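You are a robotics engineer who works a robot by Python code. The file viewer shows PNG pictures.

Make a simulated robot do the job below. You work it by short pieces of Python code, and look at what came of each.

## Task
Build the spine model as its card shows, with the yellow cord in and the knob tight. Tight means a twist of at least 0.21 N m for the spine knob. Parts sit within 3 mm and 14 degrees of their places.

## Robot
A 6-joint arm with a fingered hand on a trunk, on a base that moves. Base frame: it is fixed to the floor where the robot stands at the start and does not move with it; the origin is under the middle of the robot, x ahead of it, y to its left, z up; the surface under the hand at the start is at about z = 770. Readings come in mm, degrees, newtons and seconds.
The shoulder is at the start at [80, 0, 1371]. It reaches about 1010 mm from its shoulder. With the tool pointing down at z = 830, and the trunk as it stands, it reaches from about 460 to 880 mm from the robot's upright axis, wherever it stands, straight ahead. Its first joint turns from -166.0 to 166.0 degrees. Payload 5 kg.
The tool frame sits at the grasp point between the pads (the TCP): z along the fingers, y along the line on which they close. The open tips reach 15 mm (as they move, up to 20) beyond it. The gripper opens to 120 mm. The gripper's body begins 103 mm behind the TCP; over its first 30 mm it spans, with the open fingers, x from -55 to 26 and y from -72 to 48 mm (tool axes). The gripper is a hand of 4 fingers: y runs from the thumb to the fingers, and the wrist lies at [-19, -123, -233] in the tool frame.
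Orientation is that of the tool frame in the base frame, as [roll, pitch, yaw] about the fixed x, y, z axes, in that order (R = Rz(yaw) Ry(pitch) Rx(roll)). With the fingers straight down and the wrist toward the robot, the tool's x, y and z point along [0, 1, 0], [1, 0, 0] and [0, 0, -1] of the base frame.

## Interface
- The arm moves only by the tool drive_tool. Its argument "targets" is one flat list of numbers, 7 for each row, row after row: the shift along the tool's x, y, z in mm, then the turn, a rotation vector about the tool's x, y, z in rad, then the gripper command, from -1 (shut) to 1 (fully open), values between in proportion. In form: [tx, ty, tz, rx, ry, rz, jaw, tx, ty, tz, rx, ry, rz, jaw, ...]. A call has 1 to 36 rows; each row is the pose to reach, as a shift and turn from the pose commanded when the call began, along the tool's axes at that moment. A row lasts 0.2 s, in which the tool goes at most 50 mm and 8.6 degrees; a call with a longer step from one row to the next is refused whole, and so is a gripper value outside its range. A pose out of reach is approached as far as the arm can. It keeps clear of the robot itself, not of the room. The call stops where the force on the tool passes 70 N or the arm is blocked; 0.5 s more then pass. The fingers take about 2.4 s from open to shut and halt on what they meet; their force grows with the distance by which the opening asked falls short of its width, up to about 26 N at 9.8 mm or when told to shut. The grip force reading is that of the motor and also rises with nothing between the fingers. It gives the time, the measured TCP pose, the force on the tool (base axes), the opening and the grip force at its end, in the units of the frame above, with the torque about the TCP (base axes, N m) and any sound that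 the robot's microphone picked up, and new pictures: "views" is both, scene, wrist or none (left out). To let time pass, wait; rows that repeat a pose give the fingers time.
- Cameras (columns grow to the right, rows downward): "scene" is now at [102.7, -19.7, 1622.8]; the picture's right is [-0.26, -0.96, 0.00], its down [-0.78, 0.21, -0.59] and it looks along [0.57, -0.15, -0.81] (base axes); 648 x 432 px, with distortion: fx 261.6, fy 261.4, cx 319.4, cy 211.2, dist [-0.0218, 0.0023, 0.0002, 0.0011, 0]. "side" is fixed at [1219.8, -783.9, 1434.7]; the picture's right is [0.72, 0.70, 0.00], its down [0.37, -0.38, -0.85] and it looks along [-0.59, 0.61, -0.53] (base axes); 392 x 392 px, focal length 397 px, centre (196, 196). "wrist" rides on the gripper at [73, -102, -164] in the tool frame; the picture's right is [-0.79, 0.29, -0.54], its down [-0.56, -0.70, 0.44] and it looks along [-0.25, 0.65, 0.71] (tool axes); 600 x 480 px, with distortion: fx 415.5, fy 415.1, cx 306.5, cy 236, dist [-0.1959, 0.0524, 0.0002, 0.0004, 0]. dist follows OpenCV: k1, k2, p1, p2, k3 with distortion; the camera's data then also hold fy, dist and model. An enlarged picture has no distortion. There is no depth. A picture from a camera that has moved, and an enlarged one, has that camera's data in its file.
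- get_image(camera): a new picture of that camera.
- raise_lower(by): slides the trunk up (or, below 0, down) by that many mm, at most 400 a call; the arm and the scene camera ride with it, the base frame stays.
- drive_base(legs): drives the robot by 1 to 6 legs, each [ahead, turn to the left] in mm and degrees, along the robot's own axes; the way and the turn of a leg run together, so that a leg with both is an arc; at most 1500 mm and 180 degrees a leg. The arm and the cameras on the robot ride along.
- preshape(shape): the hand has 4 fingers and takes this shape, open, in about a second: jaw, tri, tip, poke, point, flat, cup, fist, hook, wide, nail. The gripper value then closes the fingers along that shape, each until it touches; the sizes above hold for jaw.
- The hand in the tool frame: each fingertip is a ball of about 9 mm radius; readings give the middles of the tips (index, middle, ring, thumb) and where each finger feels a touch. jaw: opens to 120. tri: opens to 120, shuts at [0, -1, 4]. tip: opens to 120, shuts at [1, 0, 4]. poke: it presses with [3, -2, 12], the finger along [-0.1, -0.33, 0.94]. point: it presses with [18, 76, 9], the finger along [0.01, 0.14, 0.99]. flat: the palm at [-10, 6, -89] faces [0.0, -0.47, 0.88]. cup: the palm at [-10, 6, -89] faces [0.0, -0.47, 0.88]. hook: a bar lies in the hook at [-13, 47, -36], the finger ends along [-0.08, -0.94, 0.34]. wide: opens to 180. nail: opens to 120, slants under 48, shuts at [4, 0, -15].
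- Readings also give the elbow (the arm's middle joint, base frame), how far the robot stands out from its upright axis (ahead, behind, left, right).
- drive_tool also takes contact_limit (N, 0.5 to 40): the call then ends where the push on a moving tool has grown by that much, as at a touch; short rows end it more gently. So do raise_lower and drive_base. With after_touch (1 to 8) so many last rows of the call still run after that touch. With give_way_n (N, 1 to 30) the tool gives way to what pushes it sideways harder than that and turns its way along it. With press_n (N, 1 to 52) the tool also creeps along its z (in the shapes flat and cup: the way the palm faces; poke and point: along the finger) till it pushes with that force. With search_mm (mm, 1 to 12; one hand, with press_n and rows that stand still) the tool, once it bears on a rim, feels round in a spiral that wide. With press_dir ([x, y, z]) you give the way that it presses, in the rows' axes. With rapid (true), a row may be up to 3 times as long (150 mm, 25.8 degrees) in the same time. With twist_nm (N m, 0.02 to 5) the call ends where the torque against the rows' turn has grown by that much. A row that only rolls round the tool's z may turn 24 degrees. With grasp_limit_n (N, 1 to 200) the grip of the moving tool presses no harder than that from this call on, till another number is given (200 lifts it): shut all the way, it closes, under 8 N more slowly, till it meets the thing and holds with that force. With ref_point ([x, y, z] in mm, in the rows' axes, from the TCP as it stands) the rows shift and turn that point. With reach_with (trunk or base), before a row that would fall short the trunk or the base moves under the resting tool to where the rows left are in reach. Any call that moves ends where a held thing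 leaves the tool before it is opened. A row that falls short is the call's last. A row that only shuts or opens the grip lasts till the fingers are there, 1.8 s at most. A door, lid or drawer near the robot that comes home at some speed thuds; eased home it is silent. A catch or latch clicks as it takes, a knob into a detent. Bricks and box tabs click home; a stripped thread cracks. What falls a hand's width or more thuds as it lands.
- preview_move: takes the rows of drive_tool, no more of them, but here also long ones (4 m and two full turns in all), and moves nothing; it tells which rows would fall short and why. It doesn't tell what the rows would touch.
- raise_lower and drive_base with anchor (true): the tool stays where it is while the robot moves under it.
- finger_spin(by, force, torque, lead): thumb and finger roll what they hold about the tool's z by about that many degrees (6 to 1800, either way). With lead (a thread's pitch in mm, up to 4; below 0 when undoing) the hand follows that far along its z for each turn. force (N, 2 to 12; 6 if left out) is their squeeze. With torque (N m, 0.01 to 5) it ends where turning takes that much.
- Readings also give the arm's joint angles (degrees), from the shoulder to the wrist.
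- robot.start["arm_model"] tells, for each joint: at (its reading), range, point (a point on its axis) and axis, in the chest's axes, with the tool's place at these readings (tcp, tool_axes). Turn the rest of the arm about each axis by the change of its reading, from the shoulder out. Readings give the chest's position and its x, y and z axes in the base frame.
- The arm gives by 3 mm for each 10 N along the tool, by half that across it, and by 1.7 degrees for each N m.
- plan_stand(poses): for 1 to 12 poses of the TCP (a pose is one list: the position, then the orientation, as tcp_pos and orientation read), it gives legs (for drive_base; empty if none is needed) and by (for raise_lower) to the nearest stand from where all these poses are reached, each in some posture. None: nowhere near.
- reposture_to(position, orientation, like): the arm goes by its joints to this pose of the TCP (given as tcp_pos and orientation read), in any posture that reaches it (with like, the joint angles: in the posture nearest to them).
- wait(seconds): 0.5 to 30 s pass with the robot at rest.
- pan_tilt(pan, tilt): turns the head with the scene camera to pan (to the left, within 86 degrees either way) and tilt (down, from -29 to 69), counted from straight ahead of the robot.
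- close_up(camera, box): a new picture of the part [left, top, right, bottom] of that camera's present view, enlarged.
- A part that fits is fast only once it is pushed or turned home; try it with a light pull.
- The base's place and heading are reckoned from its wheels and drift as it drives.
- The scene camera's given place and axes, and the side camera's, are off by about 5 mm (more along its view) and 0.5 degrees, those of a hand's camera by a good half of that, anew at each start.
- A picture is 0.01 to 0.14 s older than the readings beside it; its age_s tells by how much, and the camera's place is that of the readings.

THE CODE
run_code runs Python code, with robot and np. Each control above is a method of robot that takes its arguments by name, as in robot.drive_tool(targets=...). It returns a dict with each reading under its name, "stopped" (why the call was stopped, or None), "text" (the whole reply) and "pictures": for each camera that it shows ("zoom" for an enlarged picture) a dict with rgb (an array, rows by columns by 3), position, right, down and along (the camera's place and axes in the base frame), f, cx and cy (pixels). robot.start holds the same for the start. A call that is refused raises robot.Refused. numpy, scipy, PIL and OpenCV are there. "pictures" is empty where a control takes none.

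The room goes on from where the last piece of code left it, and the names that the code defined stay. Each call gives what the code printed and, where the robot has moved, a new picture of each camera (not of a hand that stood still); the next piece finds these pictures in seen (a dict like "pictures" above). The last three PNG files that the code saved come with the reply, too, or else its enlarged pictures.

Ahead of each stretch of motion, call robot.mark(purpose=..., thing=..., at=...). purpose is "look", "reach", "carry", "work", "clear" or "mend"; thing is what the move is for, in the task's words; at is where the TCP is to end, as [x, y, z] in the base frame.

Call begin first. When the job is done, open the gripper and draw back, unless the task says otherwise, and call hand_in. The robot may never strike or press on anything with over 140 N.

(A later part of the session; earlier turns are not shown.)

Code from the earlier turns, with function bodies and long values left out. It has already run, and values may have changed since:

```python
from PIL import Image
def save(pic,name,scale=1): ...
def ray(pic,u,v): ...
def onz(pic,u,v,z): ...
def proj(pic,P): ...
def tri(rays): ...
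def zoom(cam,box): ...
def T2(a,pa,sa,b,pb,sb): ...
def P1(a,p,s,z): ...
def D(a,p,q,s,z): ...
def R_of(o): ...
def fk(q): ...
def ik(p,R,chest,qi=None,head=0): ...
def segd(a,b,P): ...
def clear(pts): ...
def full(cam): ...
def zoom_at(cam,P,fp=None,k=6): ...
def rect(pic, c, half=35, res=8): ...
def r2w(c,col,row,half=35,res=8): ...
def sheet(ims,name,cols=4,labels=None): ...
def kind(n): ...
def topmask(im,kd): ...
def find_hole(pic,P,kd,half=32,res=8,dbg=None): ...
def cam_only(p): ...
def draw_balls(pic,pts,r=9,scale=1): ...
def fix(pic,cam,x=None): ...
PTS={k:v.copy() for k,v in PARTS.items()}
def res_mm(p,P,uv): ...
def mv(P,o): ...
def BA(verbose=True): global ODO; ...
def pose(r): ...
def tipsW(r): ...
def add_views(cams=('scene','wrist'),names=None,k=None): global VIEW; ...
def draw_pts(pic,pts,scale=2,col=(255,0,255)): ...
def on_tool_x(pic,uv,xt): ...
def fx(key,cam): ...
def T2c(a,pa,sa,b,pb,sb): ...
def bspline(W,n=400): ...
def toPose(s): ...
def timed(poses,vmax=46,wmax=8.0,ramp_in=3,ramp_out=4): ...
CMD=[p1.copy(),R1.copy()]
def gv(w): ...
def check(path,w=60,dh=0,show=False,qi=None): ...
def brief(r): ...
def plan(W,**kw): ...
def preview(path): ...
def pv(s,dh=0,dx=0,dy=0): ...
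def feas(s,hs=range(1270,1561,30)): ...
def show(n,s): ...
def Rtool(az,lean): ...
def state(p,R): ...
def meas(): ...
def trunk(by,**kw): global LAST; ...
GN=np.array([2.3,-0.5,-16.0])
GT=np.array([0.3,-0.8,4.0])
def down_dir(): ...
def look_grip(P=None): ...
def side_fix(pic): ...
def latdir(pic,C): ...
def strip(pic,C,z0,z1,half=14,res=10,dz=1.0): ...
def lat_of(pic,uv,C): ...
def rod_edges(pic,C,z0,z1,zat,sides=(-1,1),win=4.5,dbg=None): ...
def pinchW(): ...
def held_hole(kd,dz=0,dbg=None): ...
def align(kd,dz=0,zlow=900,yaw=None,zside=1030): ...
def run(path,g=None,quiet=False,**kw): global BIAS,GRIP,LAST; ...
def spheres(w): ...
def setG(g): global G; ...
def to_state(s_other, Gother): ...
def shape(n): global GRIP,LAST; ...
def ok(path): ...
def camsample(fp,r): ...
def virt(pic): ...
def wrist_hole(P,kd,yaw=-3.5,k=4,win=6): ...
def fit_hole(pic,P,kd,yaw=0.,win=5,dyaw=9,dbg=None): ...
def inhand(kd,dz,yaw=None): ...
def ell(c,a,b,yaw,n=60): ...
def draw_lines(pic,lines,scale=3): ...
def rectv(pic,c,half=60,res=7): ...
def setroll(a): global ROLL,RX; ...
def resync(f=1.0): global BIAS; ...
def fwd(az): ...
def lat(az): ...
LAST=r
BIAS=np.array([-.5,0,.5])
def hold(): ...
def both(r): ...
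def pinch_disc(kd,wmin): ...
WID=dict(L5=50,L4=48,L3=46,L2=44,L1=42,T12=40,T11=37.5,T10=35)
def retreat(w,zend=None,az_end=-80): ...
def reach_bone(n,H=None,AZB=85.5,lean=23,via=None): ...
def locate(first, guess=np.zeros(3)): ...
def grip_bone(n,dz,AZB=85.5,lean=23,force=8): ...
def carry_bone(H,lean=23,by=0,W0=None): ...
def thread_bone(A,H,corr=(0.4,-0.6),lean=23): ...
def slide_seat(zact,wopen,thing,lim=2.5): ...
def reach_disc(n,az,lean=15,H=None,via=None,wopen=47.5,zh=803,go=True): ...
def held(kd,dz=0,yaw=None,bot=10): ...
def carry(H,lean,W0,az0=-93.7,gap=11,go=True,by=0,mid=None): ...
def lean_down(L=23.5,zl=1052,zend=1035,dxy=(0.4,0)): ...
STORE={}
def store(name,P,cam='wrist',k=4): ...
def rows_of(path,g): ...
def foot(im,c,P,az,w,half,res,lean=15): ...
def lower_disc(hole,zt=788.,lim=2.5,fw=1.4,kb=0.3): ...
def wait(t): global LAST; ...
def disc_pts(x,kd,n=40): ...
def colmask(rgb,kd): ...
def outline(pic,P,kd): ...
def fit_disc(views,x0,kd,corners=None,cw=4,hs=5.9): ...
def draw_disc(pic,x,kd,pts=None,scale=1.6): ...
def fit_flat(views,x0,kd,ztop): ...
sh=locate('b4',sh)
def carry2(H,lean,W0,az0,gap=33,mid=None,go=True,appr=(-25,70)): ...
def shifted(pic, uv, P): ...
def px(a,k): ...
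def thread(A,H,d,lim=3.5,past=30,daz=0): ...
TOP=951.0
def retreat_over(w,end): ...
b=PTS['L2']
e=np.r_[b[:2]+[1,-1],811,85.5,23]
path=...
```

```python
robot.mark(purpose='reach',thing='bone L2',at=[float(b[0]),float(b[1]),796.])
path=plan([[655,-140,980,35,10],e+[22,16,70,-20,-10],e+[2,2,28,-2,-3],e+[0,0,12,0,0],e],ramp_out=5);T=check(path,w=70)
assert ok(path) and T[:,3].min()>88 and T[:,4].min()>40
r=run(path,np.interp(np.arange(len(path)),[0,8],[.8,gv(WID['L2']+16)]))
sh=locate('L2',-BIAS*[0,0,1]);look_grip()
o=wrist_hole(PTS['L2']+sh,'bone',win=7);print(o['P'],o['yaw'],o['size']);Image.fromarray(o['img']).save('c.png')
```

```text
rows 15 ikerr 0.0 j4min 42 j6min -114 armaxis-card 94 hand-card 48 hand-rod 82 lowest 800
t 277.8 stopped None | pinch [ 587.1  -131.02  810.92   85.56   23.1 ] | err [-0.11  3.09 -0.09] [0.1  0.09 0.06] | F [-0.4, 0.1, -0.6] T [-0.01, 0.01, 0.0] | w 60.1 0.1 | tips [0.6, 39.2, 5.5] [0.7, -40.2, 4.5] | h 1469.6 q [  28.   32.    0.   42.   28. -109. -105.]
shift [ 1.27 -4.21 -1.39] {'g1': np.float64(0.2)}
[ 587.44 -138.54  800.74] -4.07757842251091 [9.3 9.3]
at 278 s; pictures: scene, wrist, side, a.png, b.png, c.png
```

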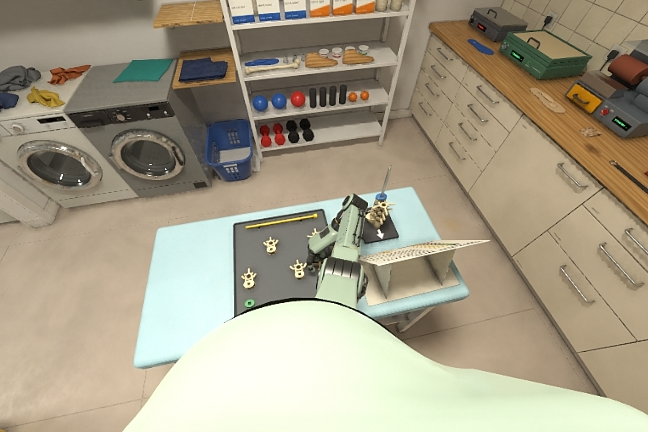

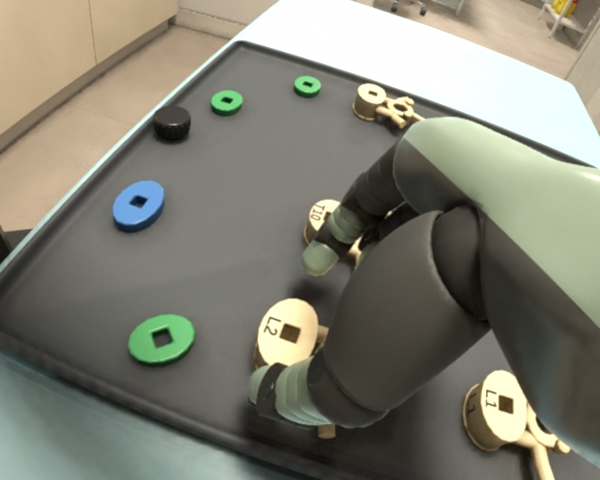

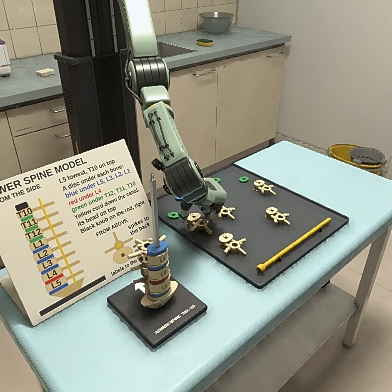

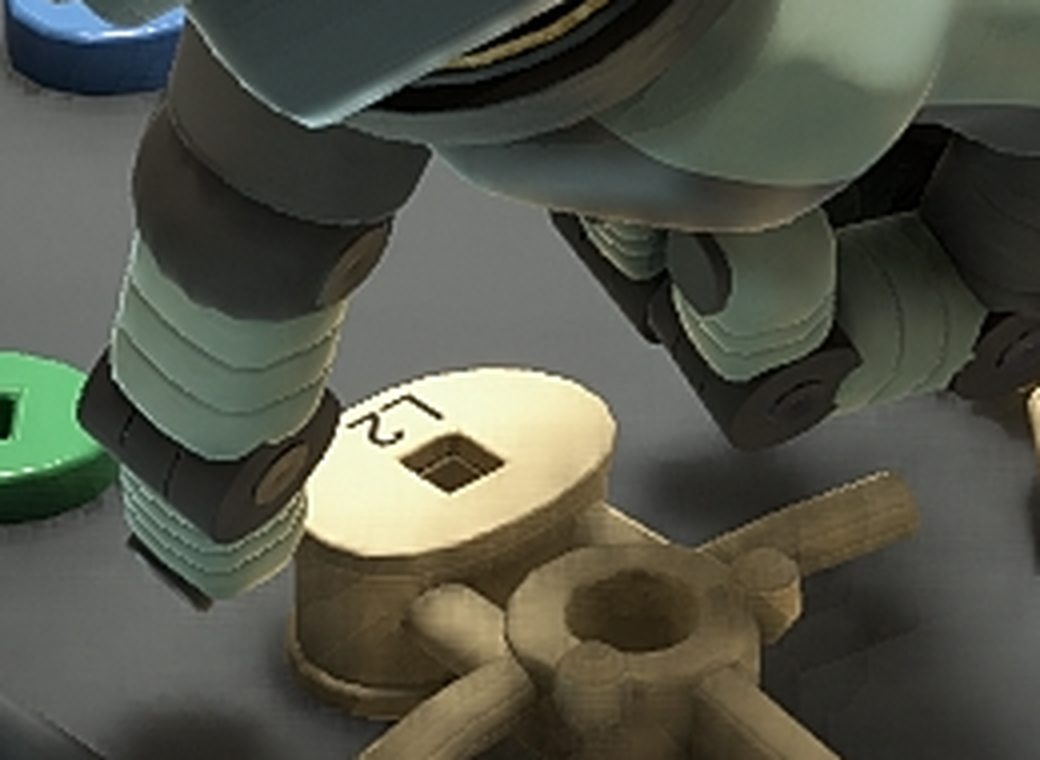

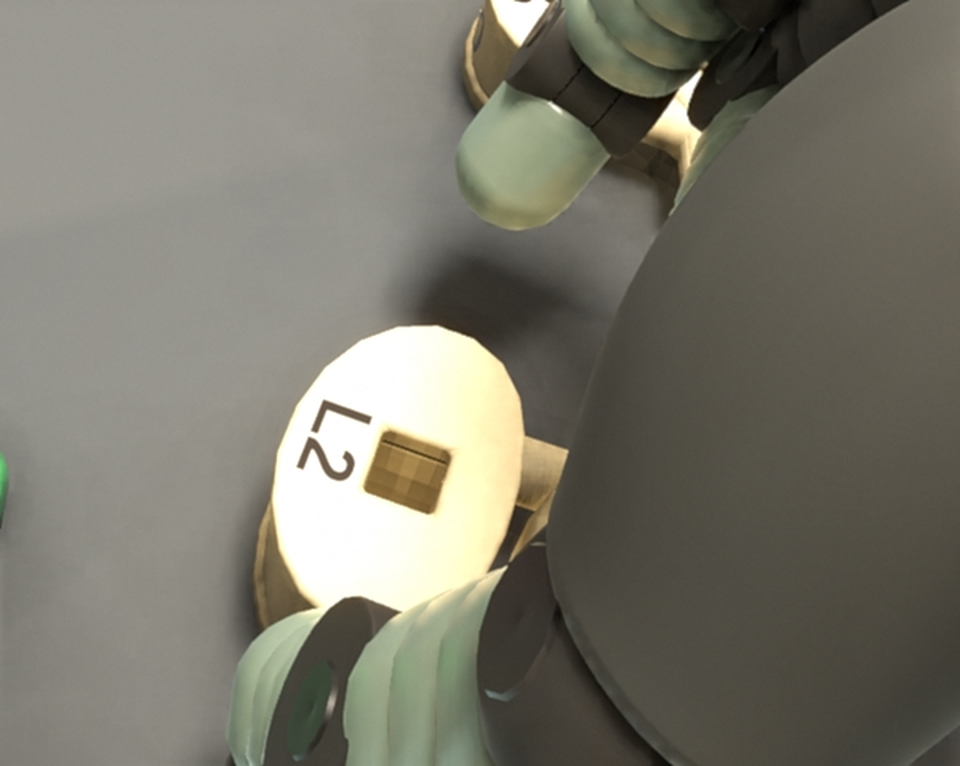

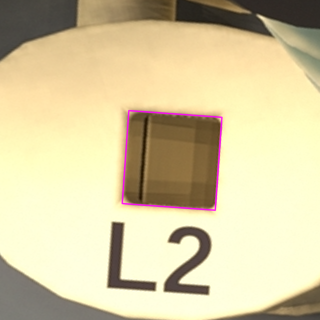

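```python
store('knob_wB',np.array([448,25,792.]),k=6);store('b2_wB',PTS['b2'],k=5);store('g1_wB',PTS['g1'],k=5);STORE['shiftB']=sh.copy()
H=grip_bone('L2',0.7);H['kd']='bone';print(H);look_grip()
```

```text
t 279.2 stopped None | pinch [ 588.7  -137.52  792.32   85.56   23.1 ] | err [0.26 0.96 1.23] [0.1  0.09 0.06] | F [0.2, -0.6, -0.1] T [0.0, -0.01, -0.03] | w 60.1 0.1 | tips [0.6, 39.2, 5.5] [0.7, -40.2, 4.5] | h 1469.6 q [  29.   36.    0.   31.   27. -103. -109.]
t 280.9 stopped None | pinch [ 588.51 -137.63  792.01   85.7    23.  ] | err [0.06 0.86 0.93] [0.  0.  0.2] | F [-0.9, 0.1, -0.3] T [0.03, 0.04, 0.03] | w 38.9 8.1 | tips [0.2, 25.0, 5.3] [0.1, -30.3, 2.9] | h 1469.5 q [  29.   36.    0.   32.   27. -103. -109.]
[[1.3, 19.9, 4.9], None, None, [-0.8, -23.6, 3.5]]
in hand: forward -0.11 toward index -1.77 yaw 7.5 [9.4 9.3]
{'top': np.float64(10.339752439829226), 'bot': np.float64(13.787380410871265), 'f': np.float64(-0.11236130726885436), 'l': np.float64(-1.7667317036071943), 'yaw': np.float64(7.5), 'kd': 'bone'}
at 281 s; pictures: scene, wrist, side, a.png, b.png
```

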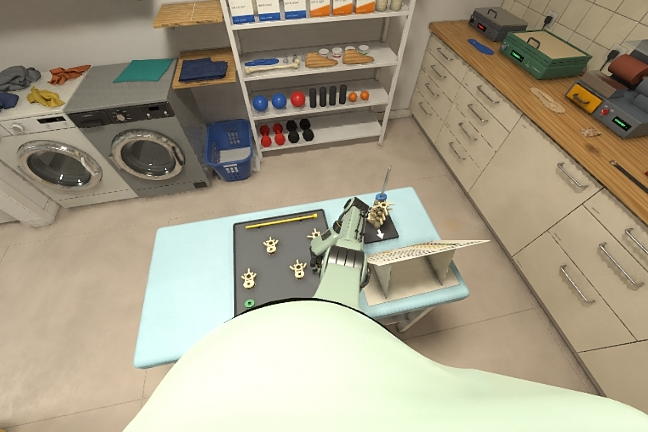

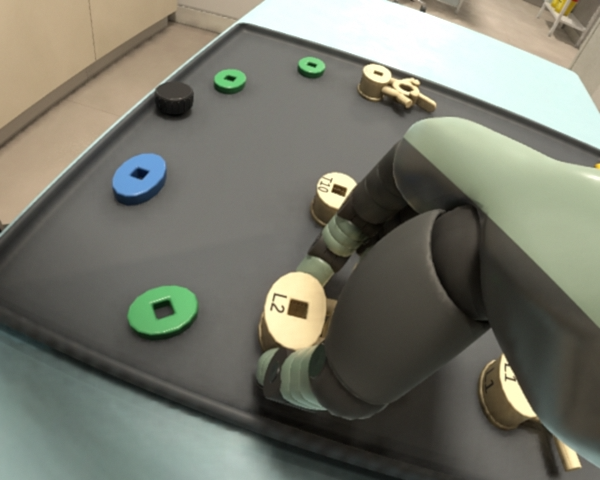

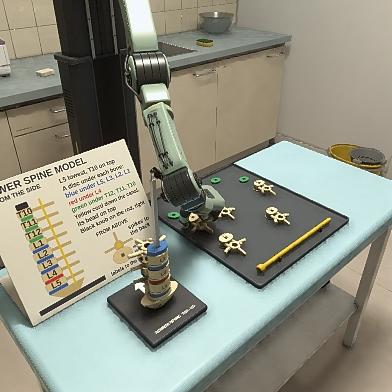

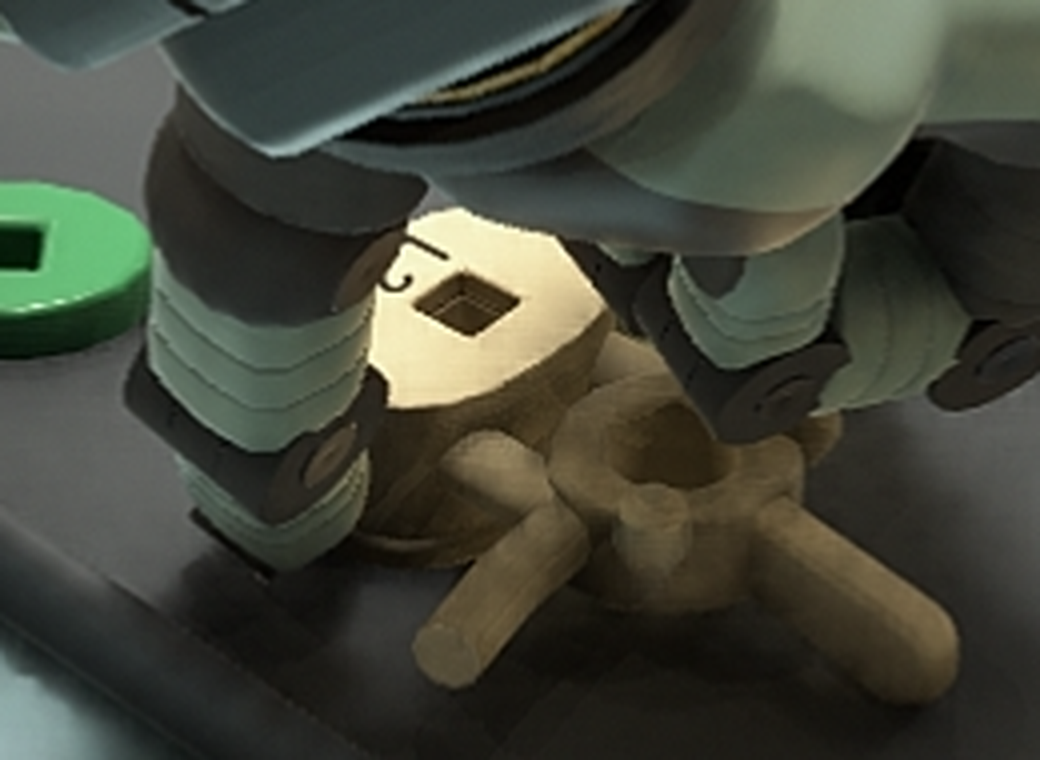

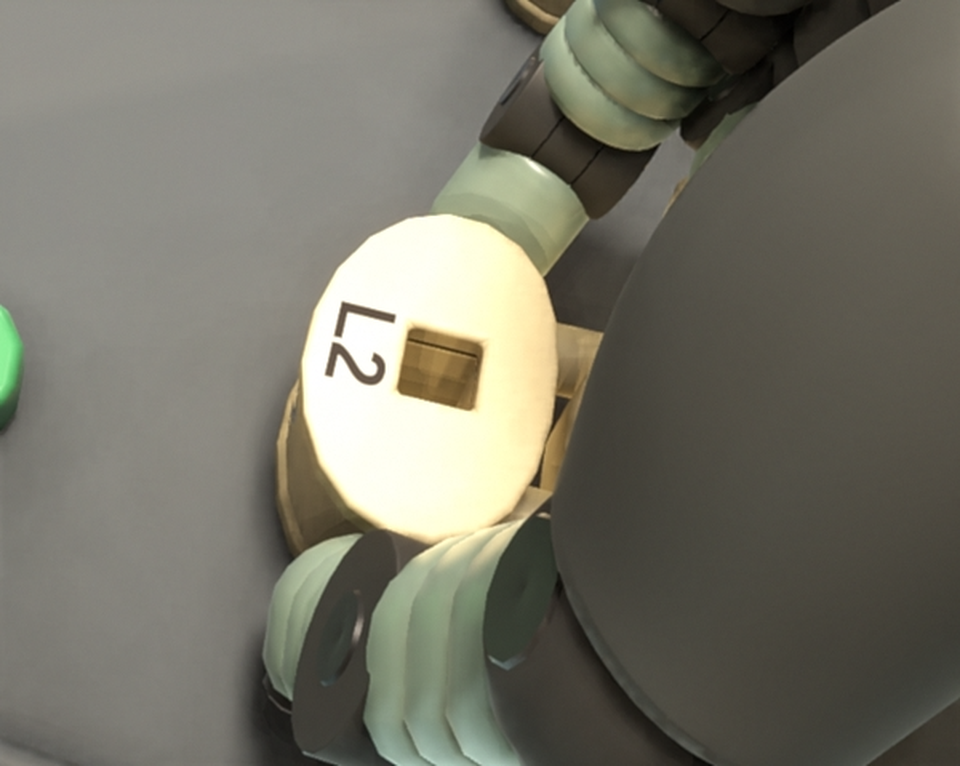

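```python
r=trunk(38);assert both(r)
H=held('bone',H['top'],yaw=2,bot=13.5);print(H)
A=carry(H,23,[[0,0,22,-2,0],[25,18,70,-25,-9],[70,10,170,-60,-10]],mid=[[700,-200,1160,-45,18]])
```

```text
t 282.0 stopped None | pinch [ 587.9  -138.93  828.22   85.66   23.1 ] | err [-0.54 -0.44 -0.77] [0.1  0.09 0.16] | F [0.3, -0.6, -1.1] T [0.0, 0.03, -0.02] | w 39.1 8.3 | tips [0.2, 25.0, 5.3] [0.1, -30.3, 2.9] | h 1507.4 q [  29.   36.    0.   31.   27. -103. -109.]
in hand: forward -0.35 toward index -1.44 yaw 7.4 [9.2 9.2]
{'kd': 'bone', 'top': np.float64(10.339752439829226), 'bot': 13.5, 'f': np.float64(-0.3489536606301853), 'l': np.float64(-1.4375239110851044), 'yaw': np.float64(7.422421577489089)}
rows 30 ikerr 0.0 j4min 39 j6min -110 armaxis-card 110 hand-card 60 hand-rod 25 lowest 829
t 288.5 stopped None | pinch [ 753.74 -408.58 1138.11 -101.08   22.9 ] | err [ 0.58 -1.72  1.73] [0.29 0.04 0.04] | F [0.5, 0.4, -0.6] T [-0.01, 0.0, -0.01] | w 39.0 8.0 | tips [0.2, 25.0, 5.3] [0.1, -30.3, 2.9] | h 1507.4 q [ 28.  32.   0.  93. -30. -91.  71.]
in hand: forward -0.54 toward index -1.6 yaw 7.4 [9.3 9.3]
hole [ 753.24 -406.58 1146.94] resid 0.61 rel pinch [-0.5   1.99  8.82] yaw w/s -3.5 0.1 size [9.3 9.3] [8.8 9.2]
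rod wrist [-1.4 -1.1 -0. ] side [0.41 0.1  0.  ] | hole-rod [ 0.95 -1.13]  by triangulation [ 1.89 -1.08]  by reading [ 2.39 -3.07]
at 288 s; pictures: scene, wrist, side, c.png
```

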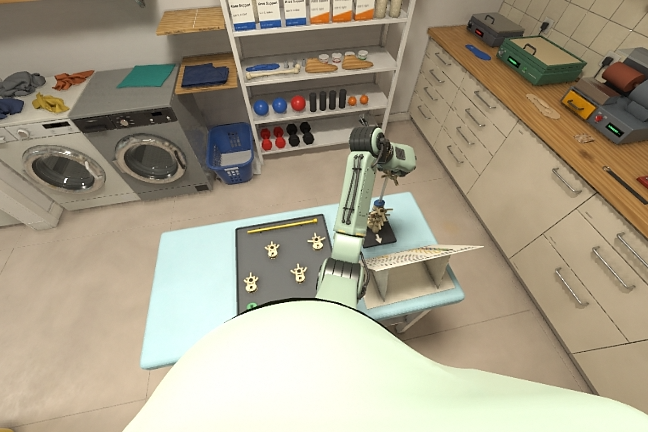

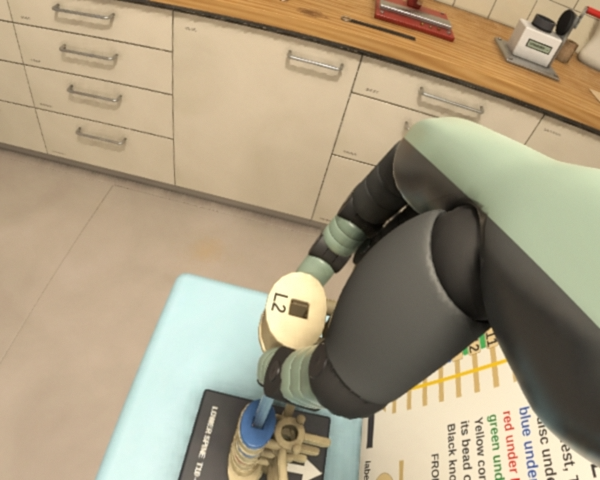

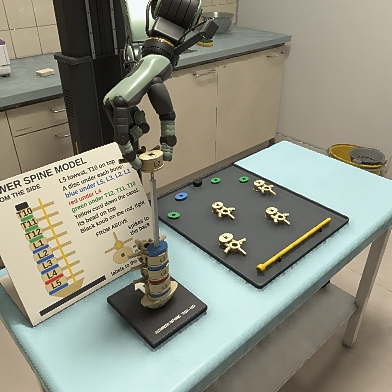

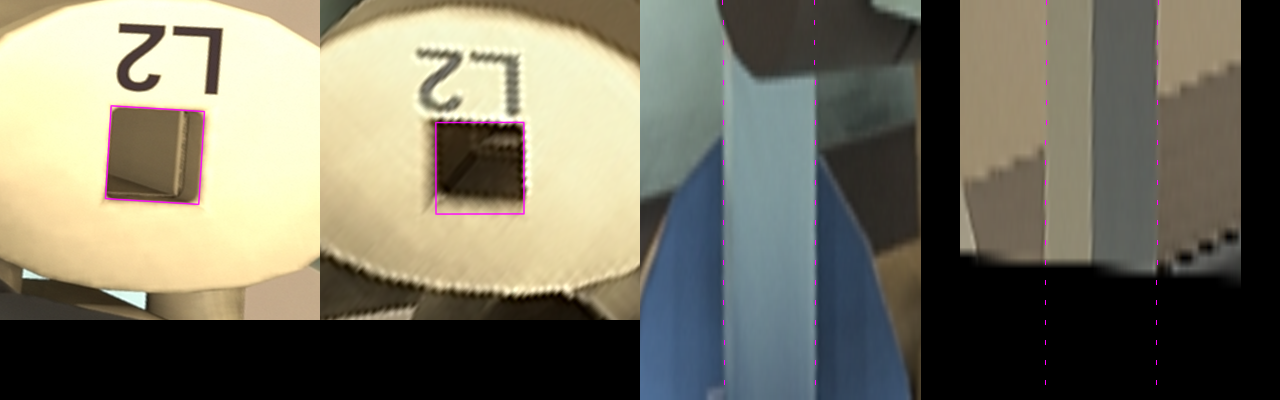

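```python
r=thread(A,H,np.array([-1.2,0.8]),lim=4.5,past=39,daz=0);look_grip()
```

```text
t 291.9 stopped None | pinch [ 752.24 -405.98 1085.51 -101.08   22.9 ] | err [ 0.28  0.08 -1.07] [0.29 0.04 0.04] | F [1.4, -0.4, 1.0] T [0.04, -0.02, -0.02] | w 39.1 8.1 | tips [-0.1, 26.6, 5.0] [0.1, -30.3, 2.9] | h 1507.4 q [ 28.  29.   0.  90. -30. -86.  74.]
[[0.7, 20.5, 4.3], None, None, [-1.1, -22.1, 3.2]]
in hand: forward 0.21 toward index -0.78 yaw 8.5 [9.6 9.6]
at 292 s; pictures: scene, wrist, side, a.png, b.png
```

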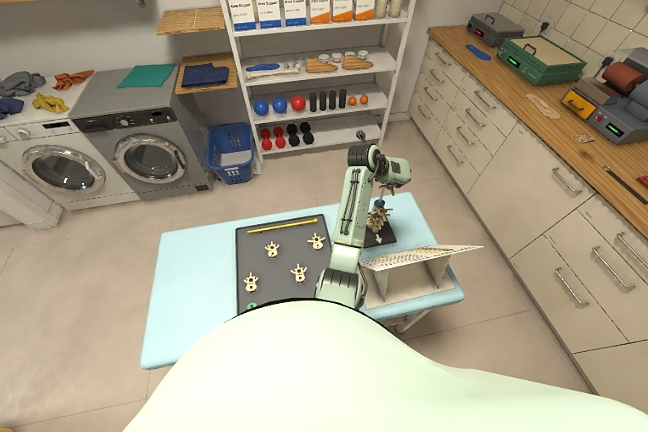

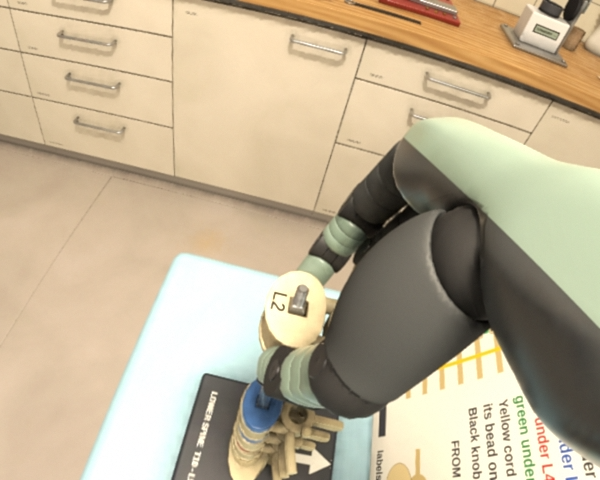

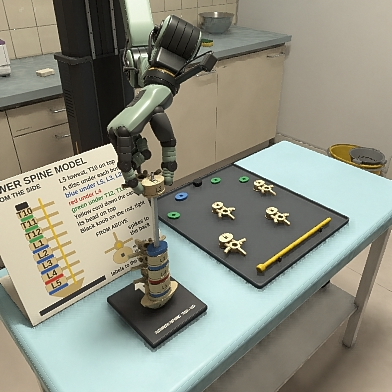

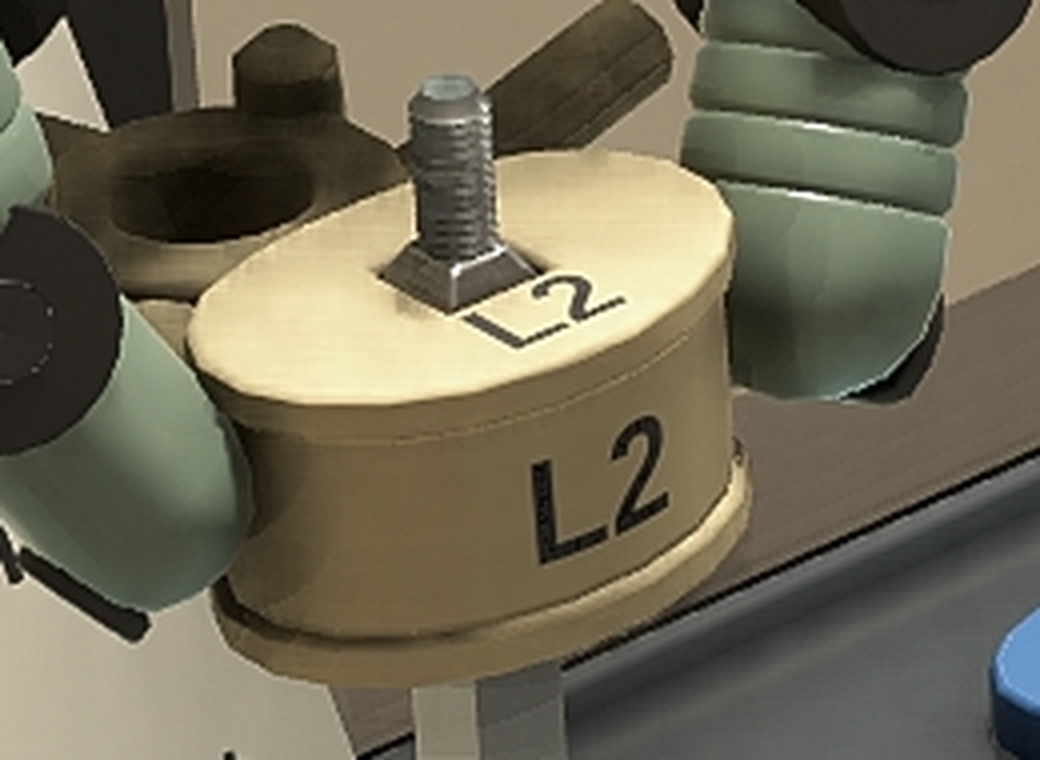

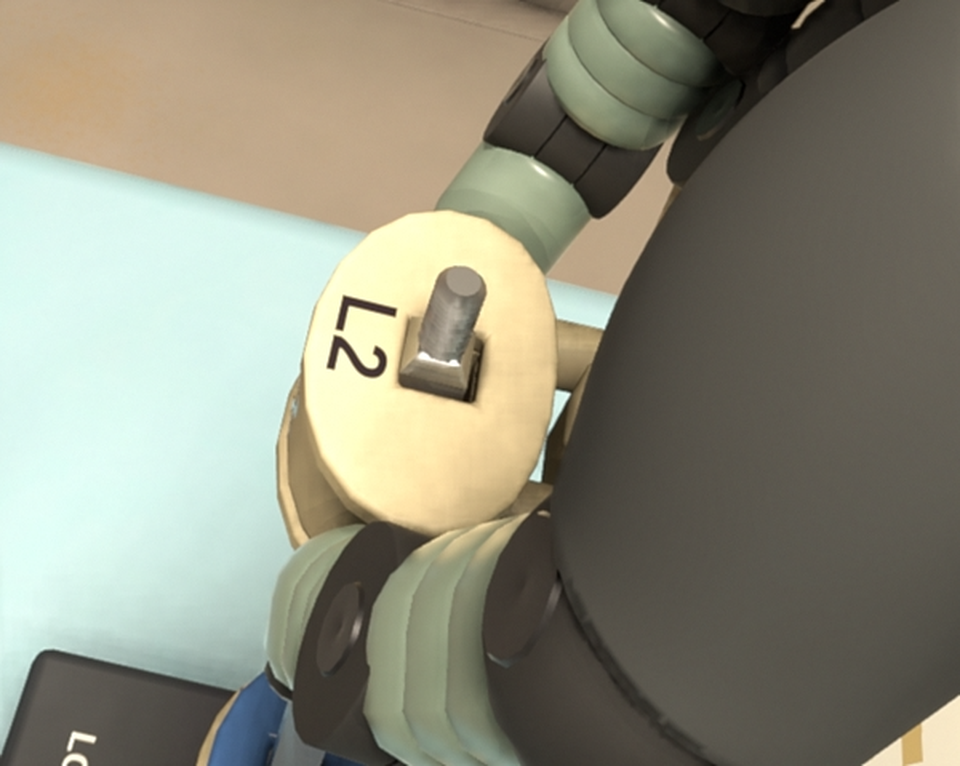

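```python
slide_seat(TOP+13.8,55,'bone L2')
setG(GN);print(feas([466,-63.7,788,-108,12],hs=[1507]),feas([466,-63.7,803,-108,12],hs=[1507]));setG(GT)
```

```text
t 293.9 stopped None | pinch [ 752.44 -405.18  974.81 -101.08   22.9 ] | err [-0.29  0.88  0.92] [0.29 0.04 0.04] | F [0.3, -3.0, 1.4] T [-0.01, 0.03, -0.05] | w 38.9 7.8 | tips [-0.1, 26.6, 5.0] [-0.5, -29.3, 2.7] | h 1507.4 q [ 28.  25.   0.  76. -33. -71.  84.]
t 295.6 stopped stopped in row 6: the force on the tool changed by as much as was asked; the commanded pose now lies on the row's line, as far along as the tool got | pinch [ 753.94 -406.08  964.41 -101.08   22.9 ] | err [1.21 1.18 0.52] [0.29 0.04 0.04] | F [0.1, 0.2, -0.8] T [-0.01, 0.0, 0.01] | w 38.9 8.3 | tips [-0.1, 26.6, 5.0] [-0.5, -29.3, 2.7] | h 1508.1 q [ 28.  25.   0.  74. -33. -70.  84.]
seated at 964.4139671735098 expected 964.8
t 297.3 stopped None | pinch [ 754.04 -406.18  964.01 -101.08   22.9 ] | err [1.31 1.08 0.12] [0.29 0.04 0.04] | F [0.3, 0.3, 0.6] T [0.02, -0.01, 0.0] | w 55.1 0.0 | tips [-0.1, 36.8, 5.0] [-0.2, -37.1, 2.8] | h 1508.1 q [ 28.  25.   0.  74. -33. -70.  84.]
[(1507, -93, 26, 321)] [(1507, -95, 21, 321)]
at 297 s; pictures: scene, wrist, side, a.png
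```

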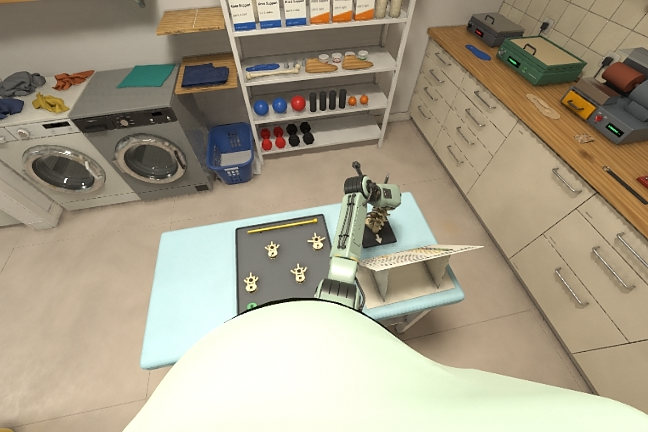

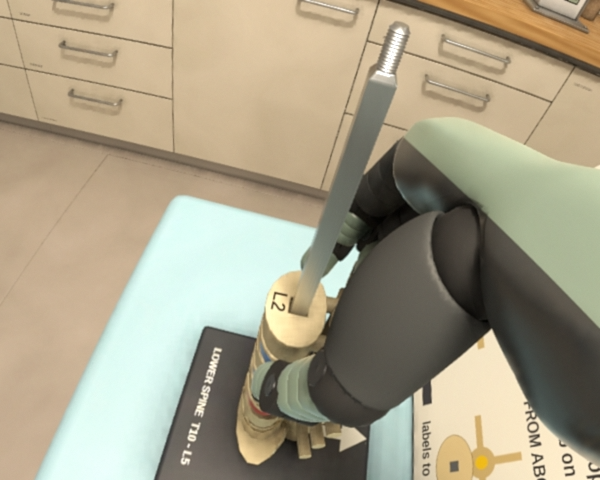

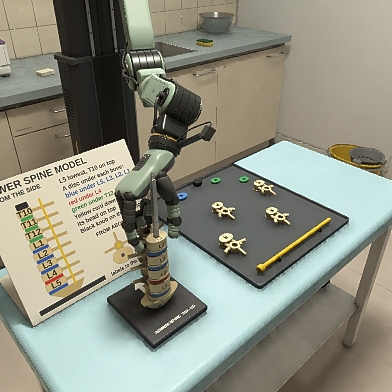

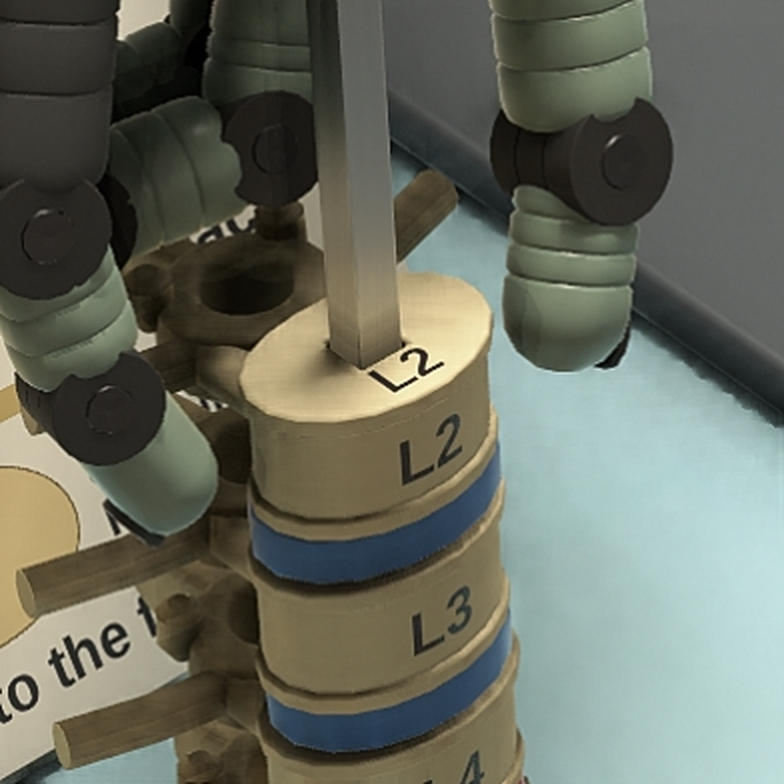

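```python
TOP=974.5
retreat(56,zend=992,az_end=-100)
shape('nail');brief(LAST)
s=state(*CMD);b=PTS['b2']
def path_disc(n,az,lean,via,zh=803,dxy=(0,-1)):
    e=np.r_[PTS[n][:2]+dxy,zh,az,lean]
    return plan(via+[e+[6,0,60,0,0],e+[0,0,34,0,0],e+[0,0,17,0,0],e],ramp_out=5),e
for az in (-98,-102,-106,-110):
    for lean in (6,10):
        path,e=path_disc('b2',az,lean,[[600,-120,930,az-8,lean+2]]);print(az,lean,end=' ');T=check(path,w=60);ok(path+[toPose(e-[2,0,d,0,0]) for d in (8,19)])
```

```text
rows 8 ikerr 0.0 j4min 77 j6min -88 armaxis-card 157 hand-card 128 hand-rod 11 lowest 963
t 299.4 stopped None | pinch [ 684.34 -266.21  992.02  -99.97   19.8 ] | err [-0.65 -1.22  0.02] [0.13 0.18 0.03] | F [-0.1, -0.6, 0.2] T [-0.01, 0.03, -0.04] | w 55.1 0.1 | tips [-0.1, 36.8, 5.0] [-0.2, -37.1, 2.8] | h 1508.1 q [ 16.  10.   0. 102. -36. -88.  84.]
t 300.3 stopped None | pinch [ 679.61 -265.18 1011.3   -99.77   20.  ] | err [-0.47 -0.92 -0.3 ] [ 0.02 -0.12  0.21] | F [-0.5, 0.3, -0.6] T [0.0, 0.01, -0.03] | w 106.8 0.1 | tips [0.3, 67.8, 3.1] [-0.4, -68.7, 2.3] | h 1508.1 q [ 16.  10.   0. 102. -36. -88.  84.]
-98 6 rows 13 ikerr 0.0 j4min 96 j6min -102 armaxis-card 216 hand-card 71 hand-rod 113 lowest 792
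-98 10 rows 13 ikerr 0.0 j4min 96 j6min -99 armaxis-card 216 hand-card 71 hand-rod 113 lowest 792
would fall short: row 10, 11, 12, 13, 14, 15 (row 10: the arm would meet the robot's body; short by 16.0 mm and 1.0 degrees; another posture of the arm reaches the last pose; with reach_with the robot looks for a place from which the rows are in reach)
-102 6 rows 13 ikerr 0.0 j4min 95 j6min -105 armaxis-card 217 hand-card 70 hand-rod 113 lowest 792
-102 10 rows 13 ikerr 0.0 j4min 95 j6min -102 armaxis-card 217 hand-card 70 hand-rod 114 lowest 792
-106 6 rows 13 ikerr 0.0 j4min 94 j6min -107 armaxis-card 217 hand-card 69 hand-rod 114 lowest 792
-106 10 rows 13 ikerr 0.0 j4min 94 j6min -104 armaxis-card 217 hand-card 69 hand-rod 114 lowest 792
-110 6 rows 13 ikerr 0.0 j4min 93 j6min -109 armaxis-card 217 hand-card 68 hand-rod 114 lowest 792
-110 10 rows 13 ikerr 0.0 j4min 93 j6min -107 armaxis-card 217 hand-card 68 hand-rod 114 lowest 792
at 306 s; pictures: scene, wrist, side
```

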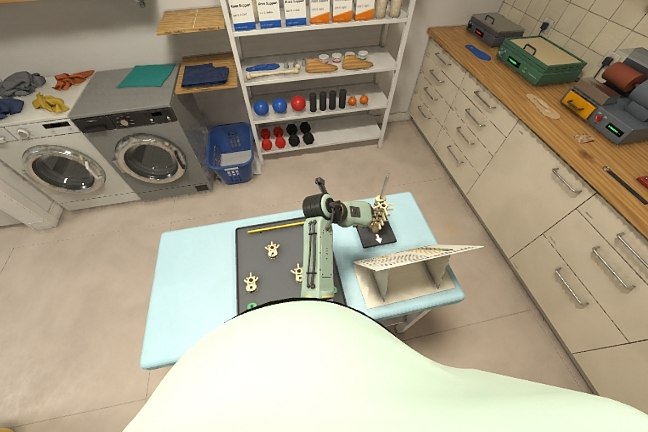

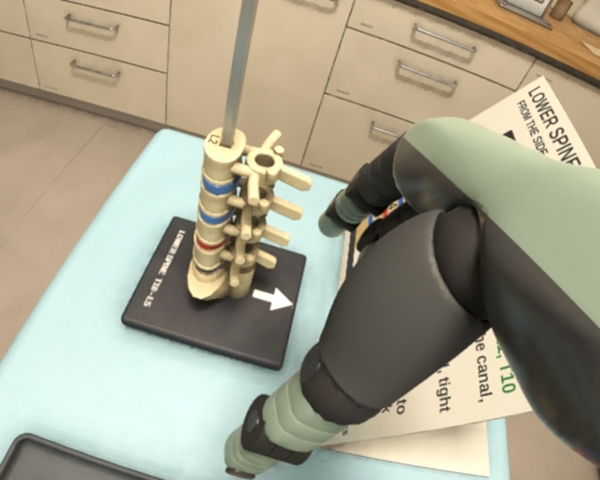

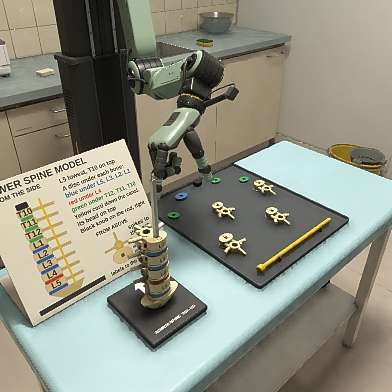

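```python
robot.mark(purpose='reach',thing='blue disc',at=[float(b[0]),float(b[1]),772.])
path,e=path_disc('b2',-102,8,[[600,-120,930,-108,10]],dxy=(0,-2));T=check(path,w=80);assert ok(path) and T[:,4].min()>40
r=run(path,np.interp(np.arange(len(path)),[0,8],[.8,gv(47.5)]))
sh=locate('b2',-BIAS*[0,0,1]);look_grip()
o=wrist_hole(PTS['b2']+sh,'blue',win=7);print(o['P'],o['yaw'],o['size']);Image.fromarray(o['img']).save('c.png')
```

```text
rows 13 ikerr 0.0 j4min 95 j6min -103 armaxis-card 216 hand-card 61 hand-rod 108 lowest 791
t 310.1 stopped None | pinch [ 469.67  -64.6   805.04 -102.01    8.  ] | err [3.65 1.1  2.04] [-0.1   0.02 -0.01] | F [1.0, -2.1, -0.4] T [-0.04, -0.02, 0.0] | w 46.7 0.1 | tips [1.5, 32.1, -13.2] [1.8, -33.6, -16.2] | h 1508.1 q [-16. -14.   0.  95. -37. -94. 122.]
shift [-2.41 -1.94 -3.1 ] {'b2': np.float64(0.3), 'T10': np.float64(0.4), 'g1': np.float64(0.0)}
[463.73 -65.99 784.94] -4.026615620524654 [11.1  9.8]
at 310 s; pictures: scene, wrist, side, a.png, b.png, c.png
```

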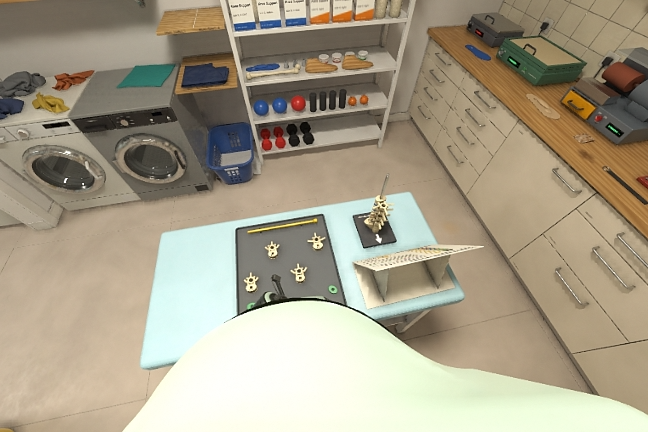

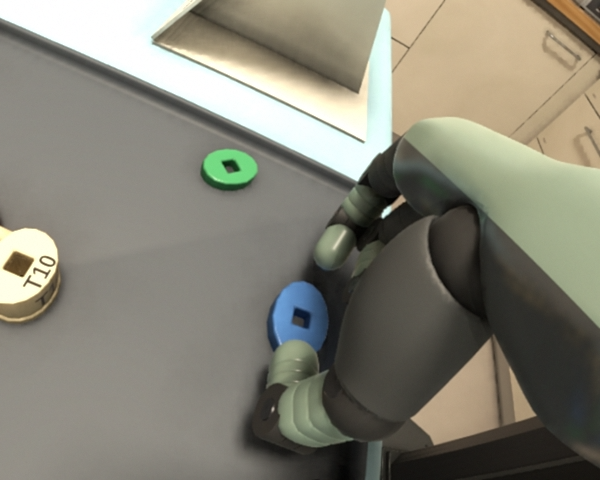

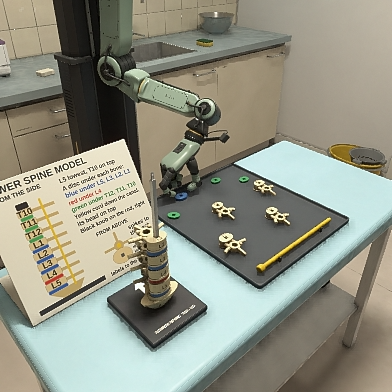

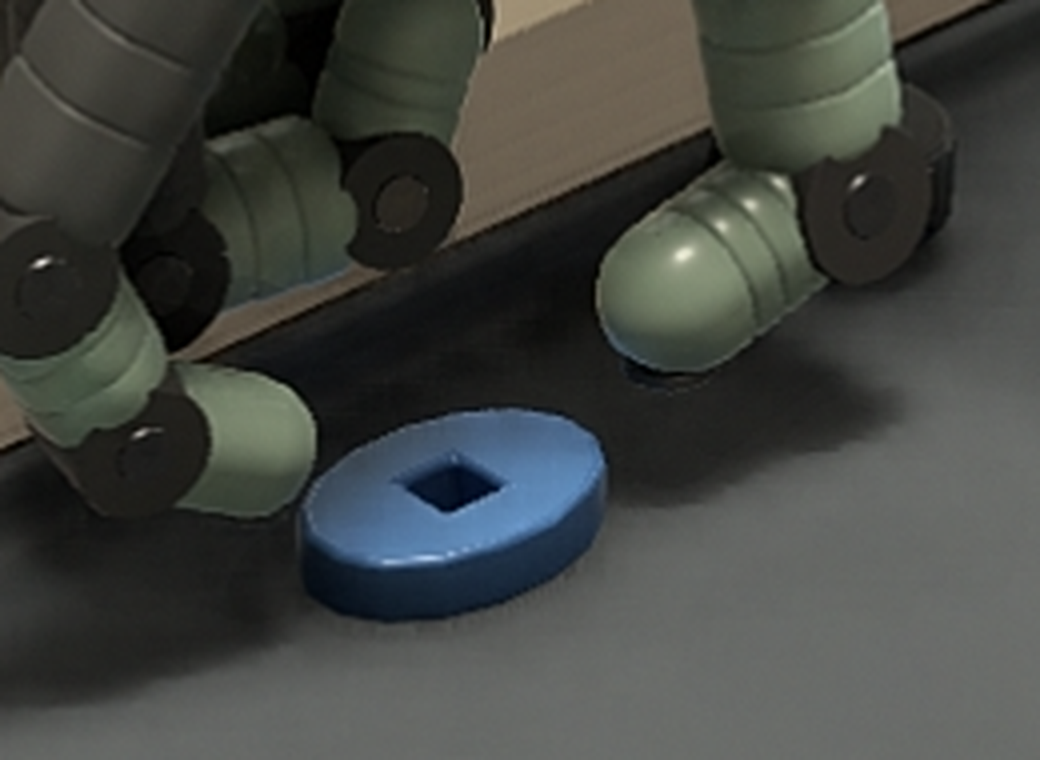

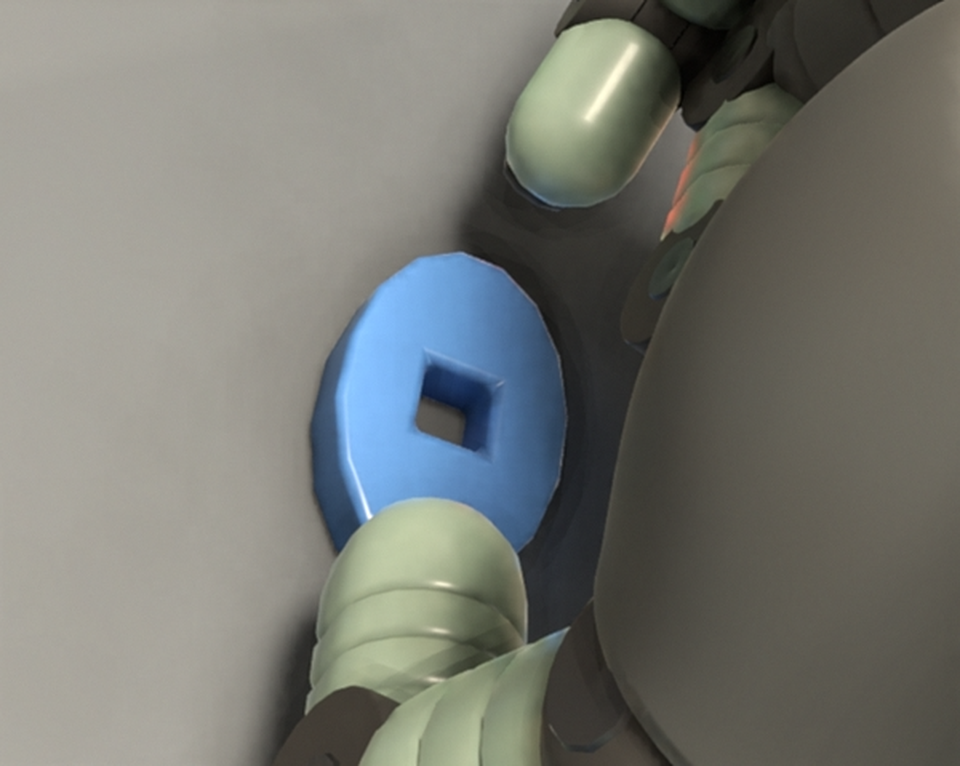

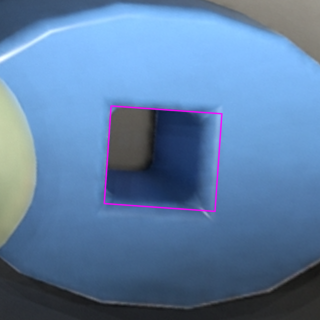

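```python
print(LAST.get('touch'))
r=lower_disc(np.array([463.7,-65.7]),zt=785,kb=0.2)
o=inhand('blue',0,yaw=-3.5);look_grip()
```

```text
None
t 312.7 stopped stopped in row 11: the force on the tool changed by as much as was asked; the commanded pose now lies on the row's line, as far along as the tool got | pinch [ 464.66  -62.83  787.04 -102.      8.  ] | err [1.89 2.45 1.22] [-0.  0. -0.] | F [0.0, -0.7, 1.3] T [0.05, 0.01, 0.02] | w 48.3 0.1 | tips [2.6, 33.4, -15.2] [3.5, -33.8, -16.5] | h 1508.1 q [-16. -14.   0.  92. -37. -92. 124.]
touch [None, None, None, [-2.2, -36.3, -6.2]]
in hand: forward 3.59 toward index 0.8 yaw 8.1 [11.2  9.3]
at 313 s; pictures: scene, wrist, side, a.png, b.png
```

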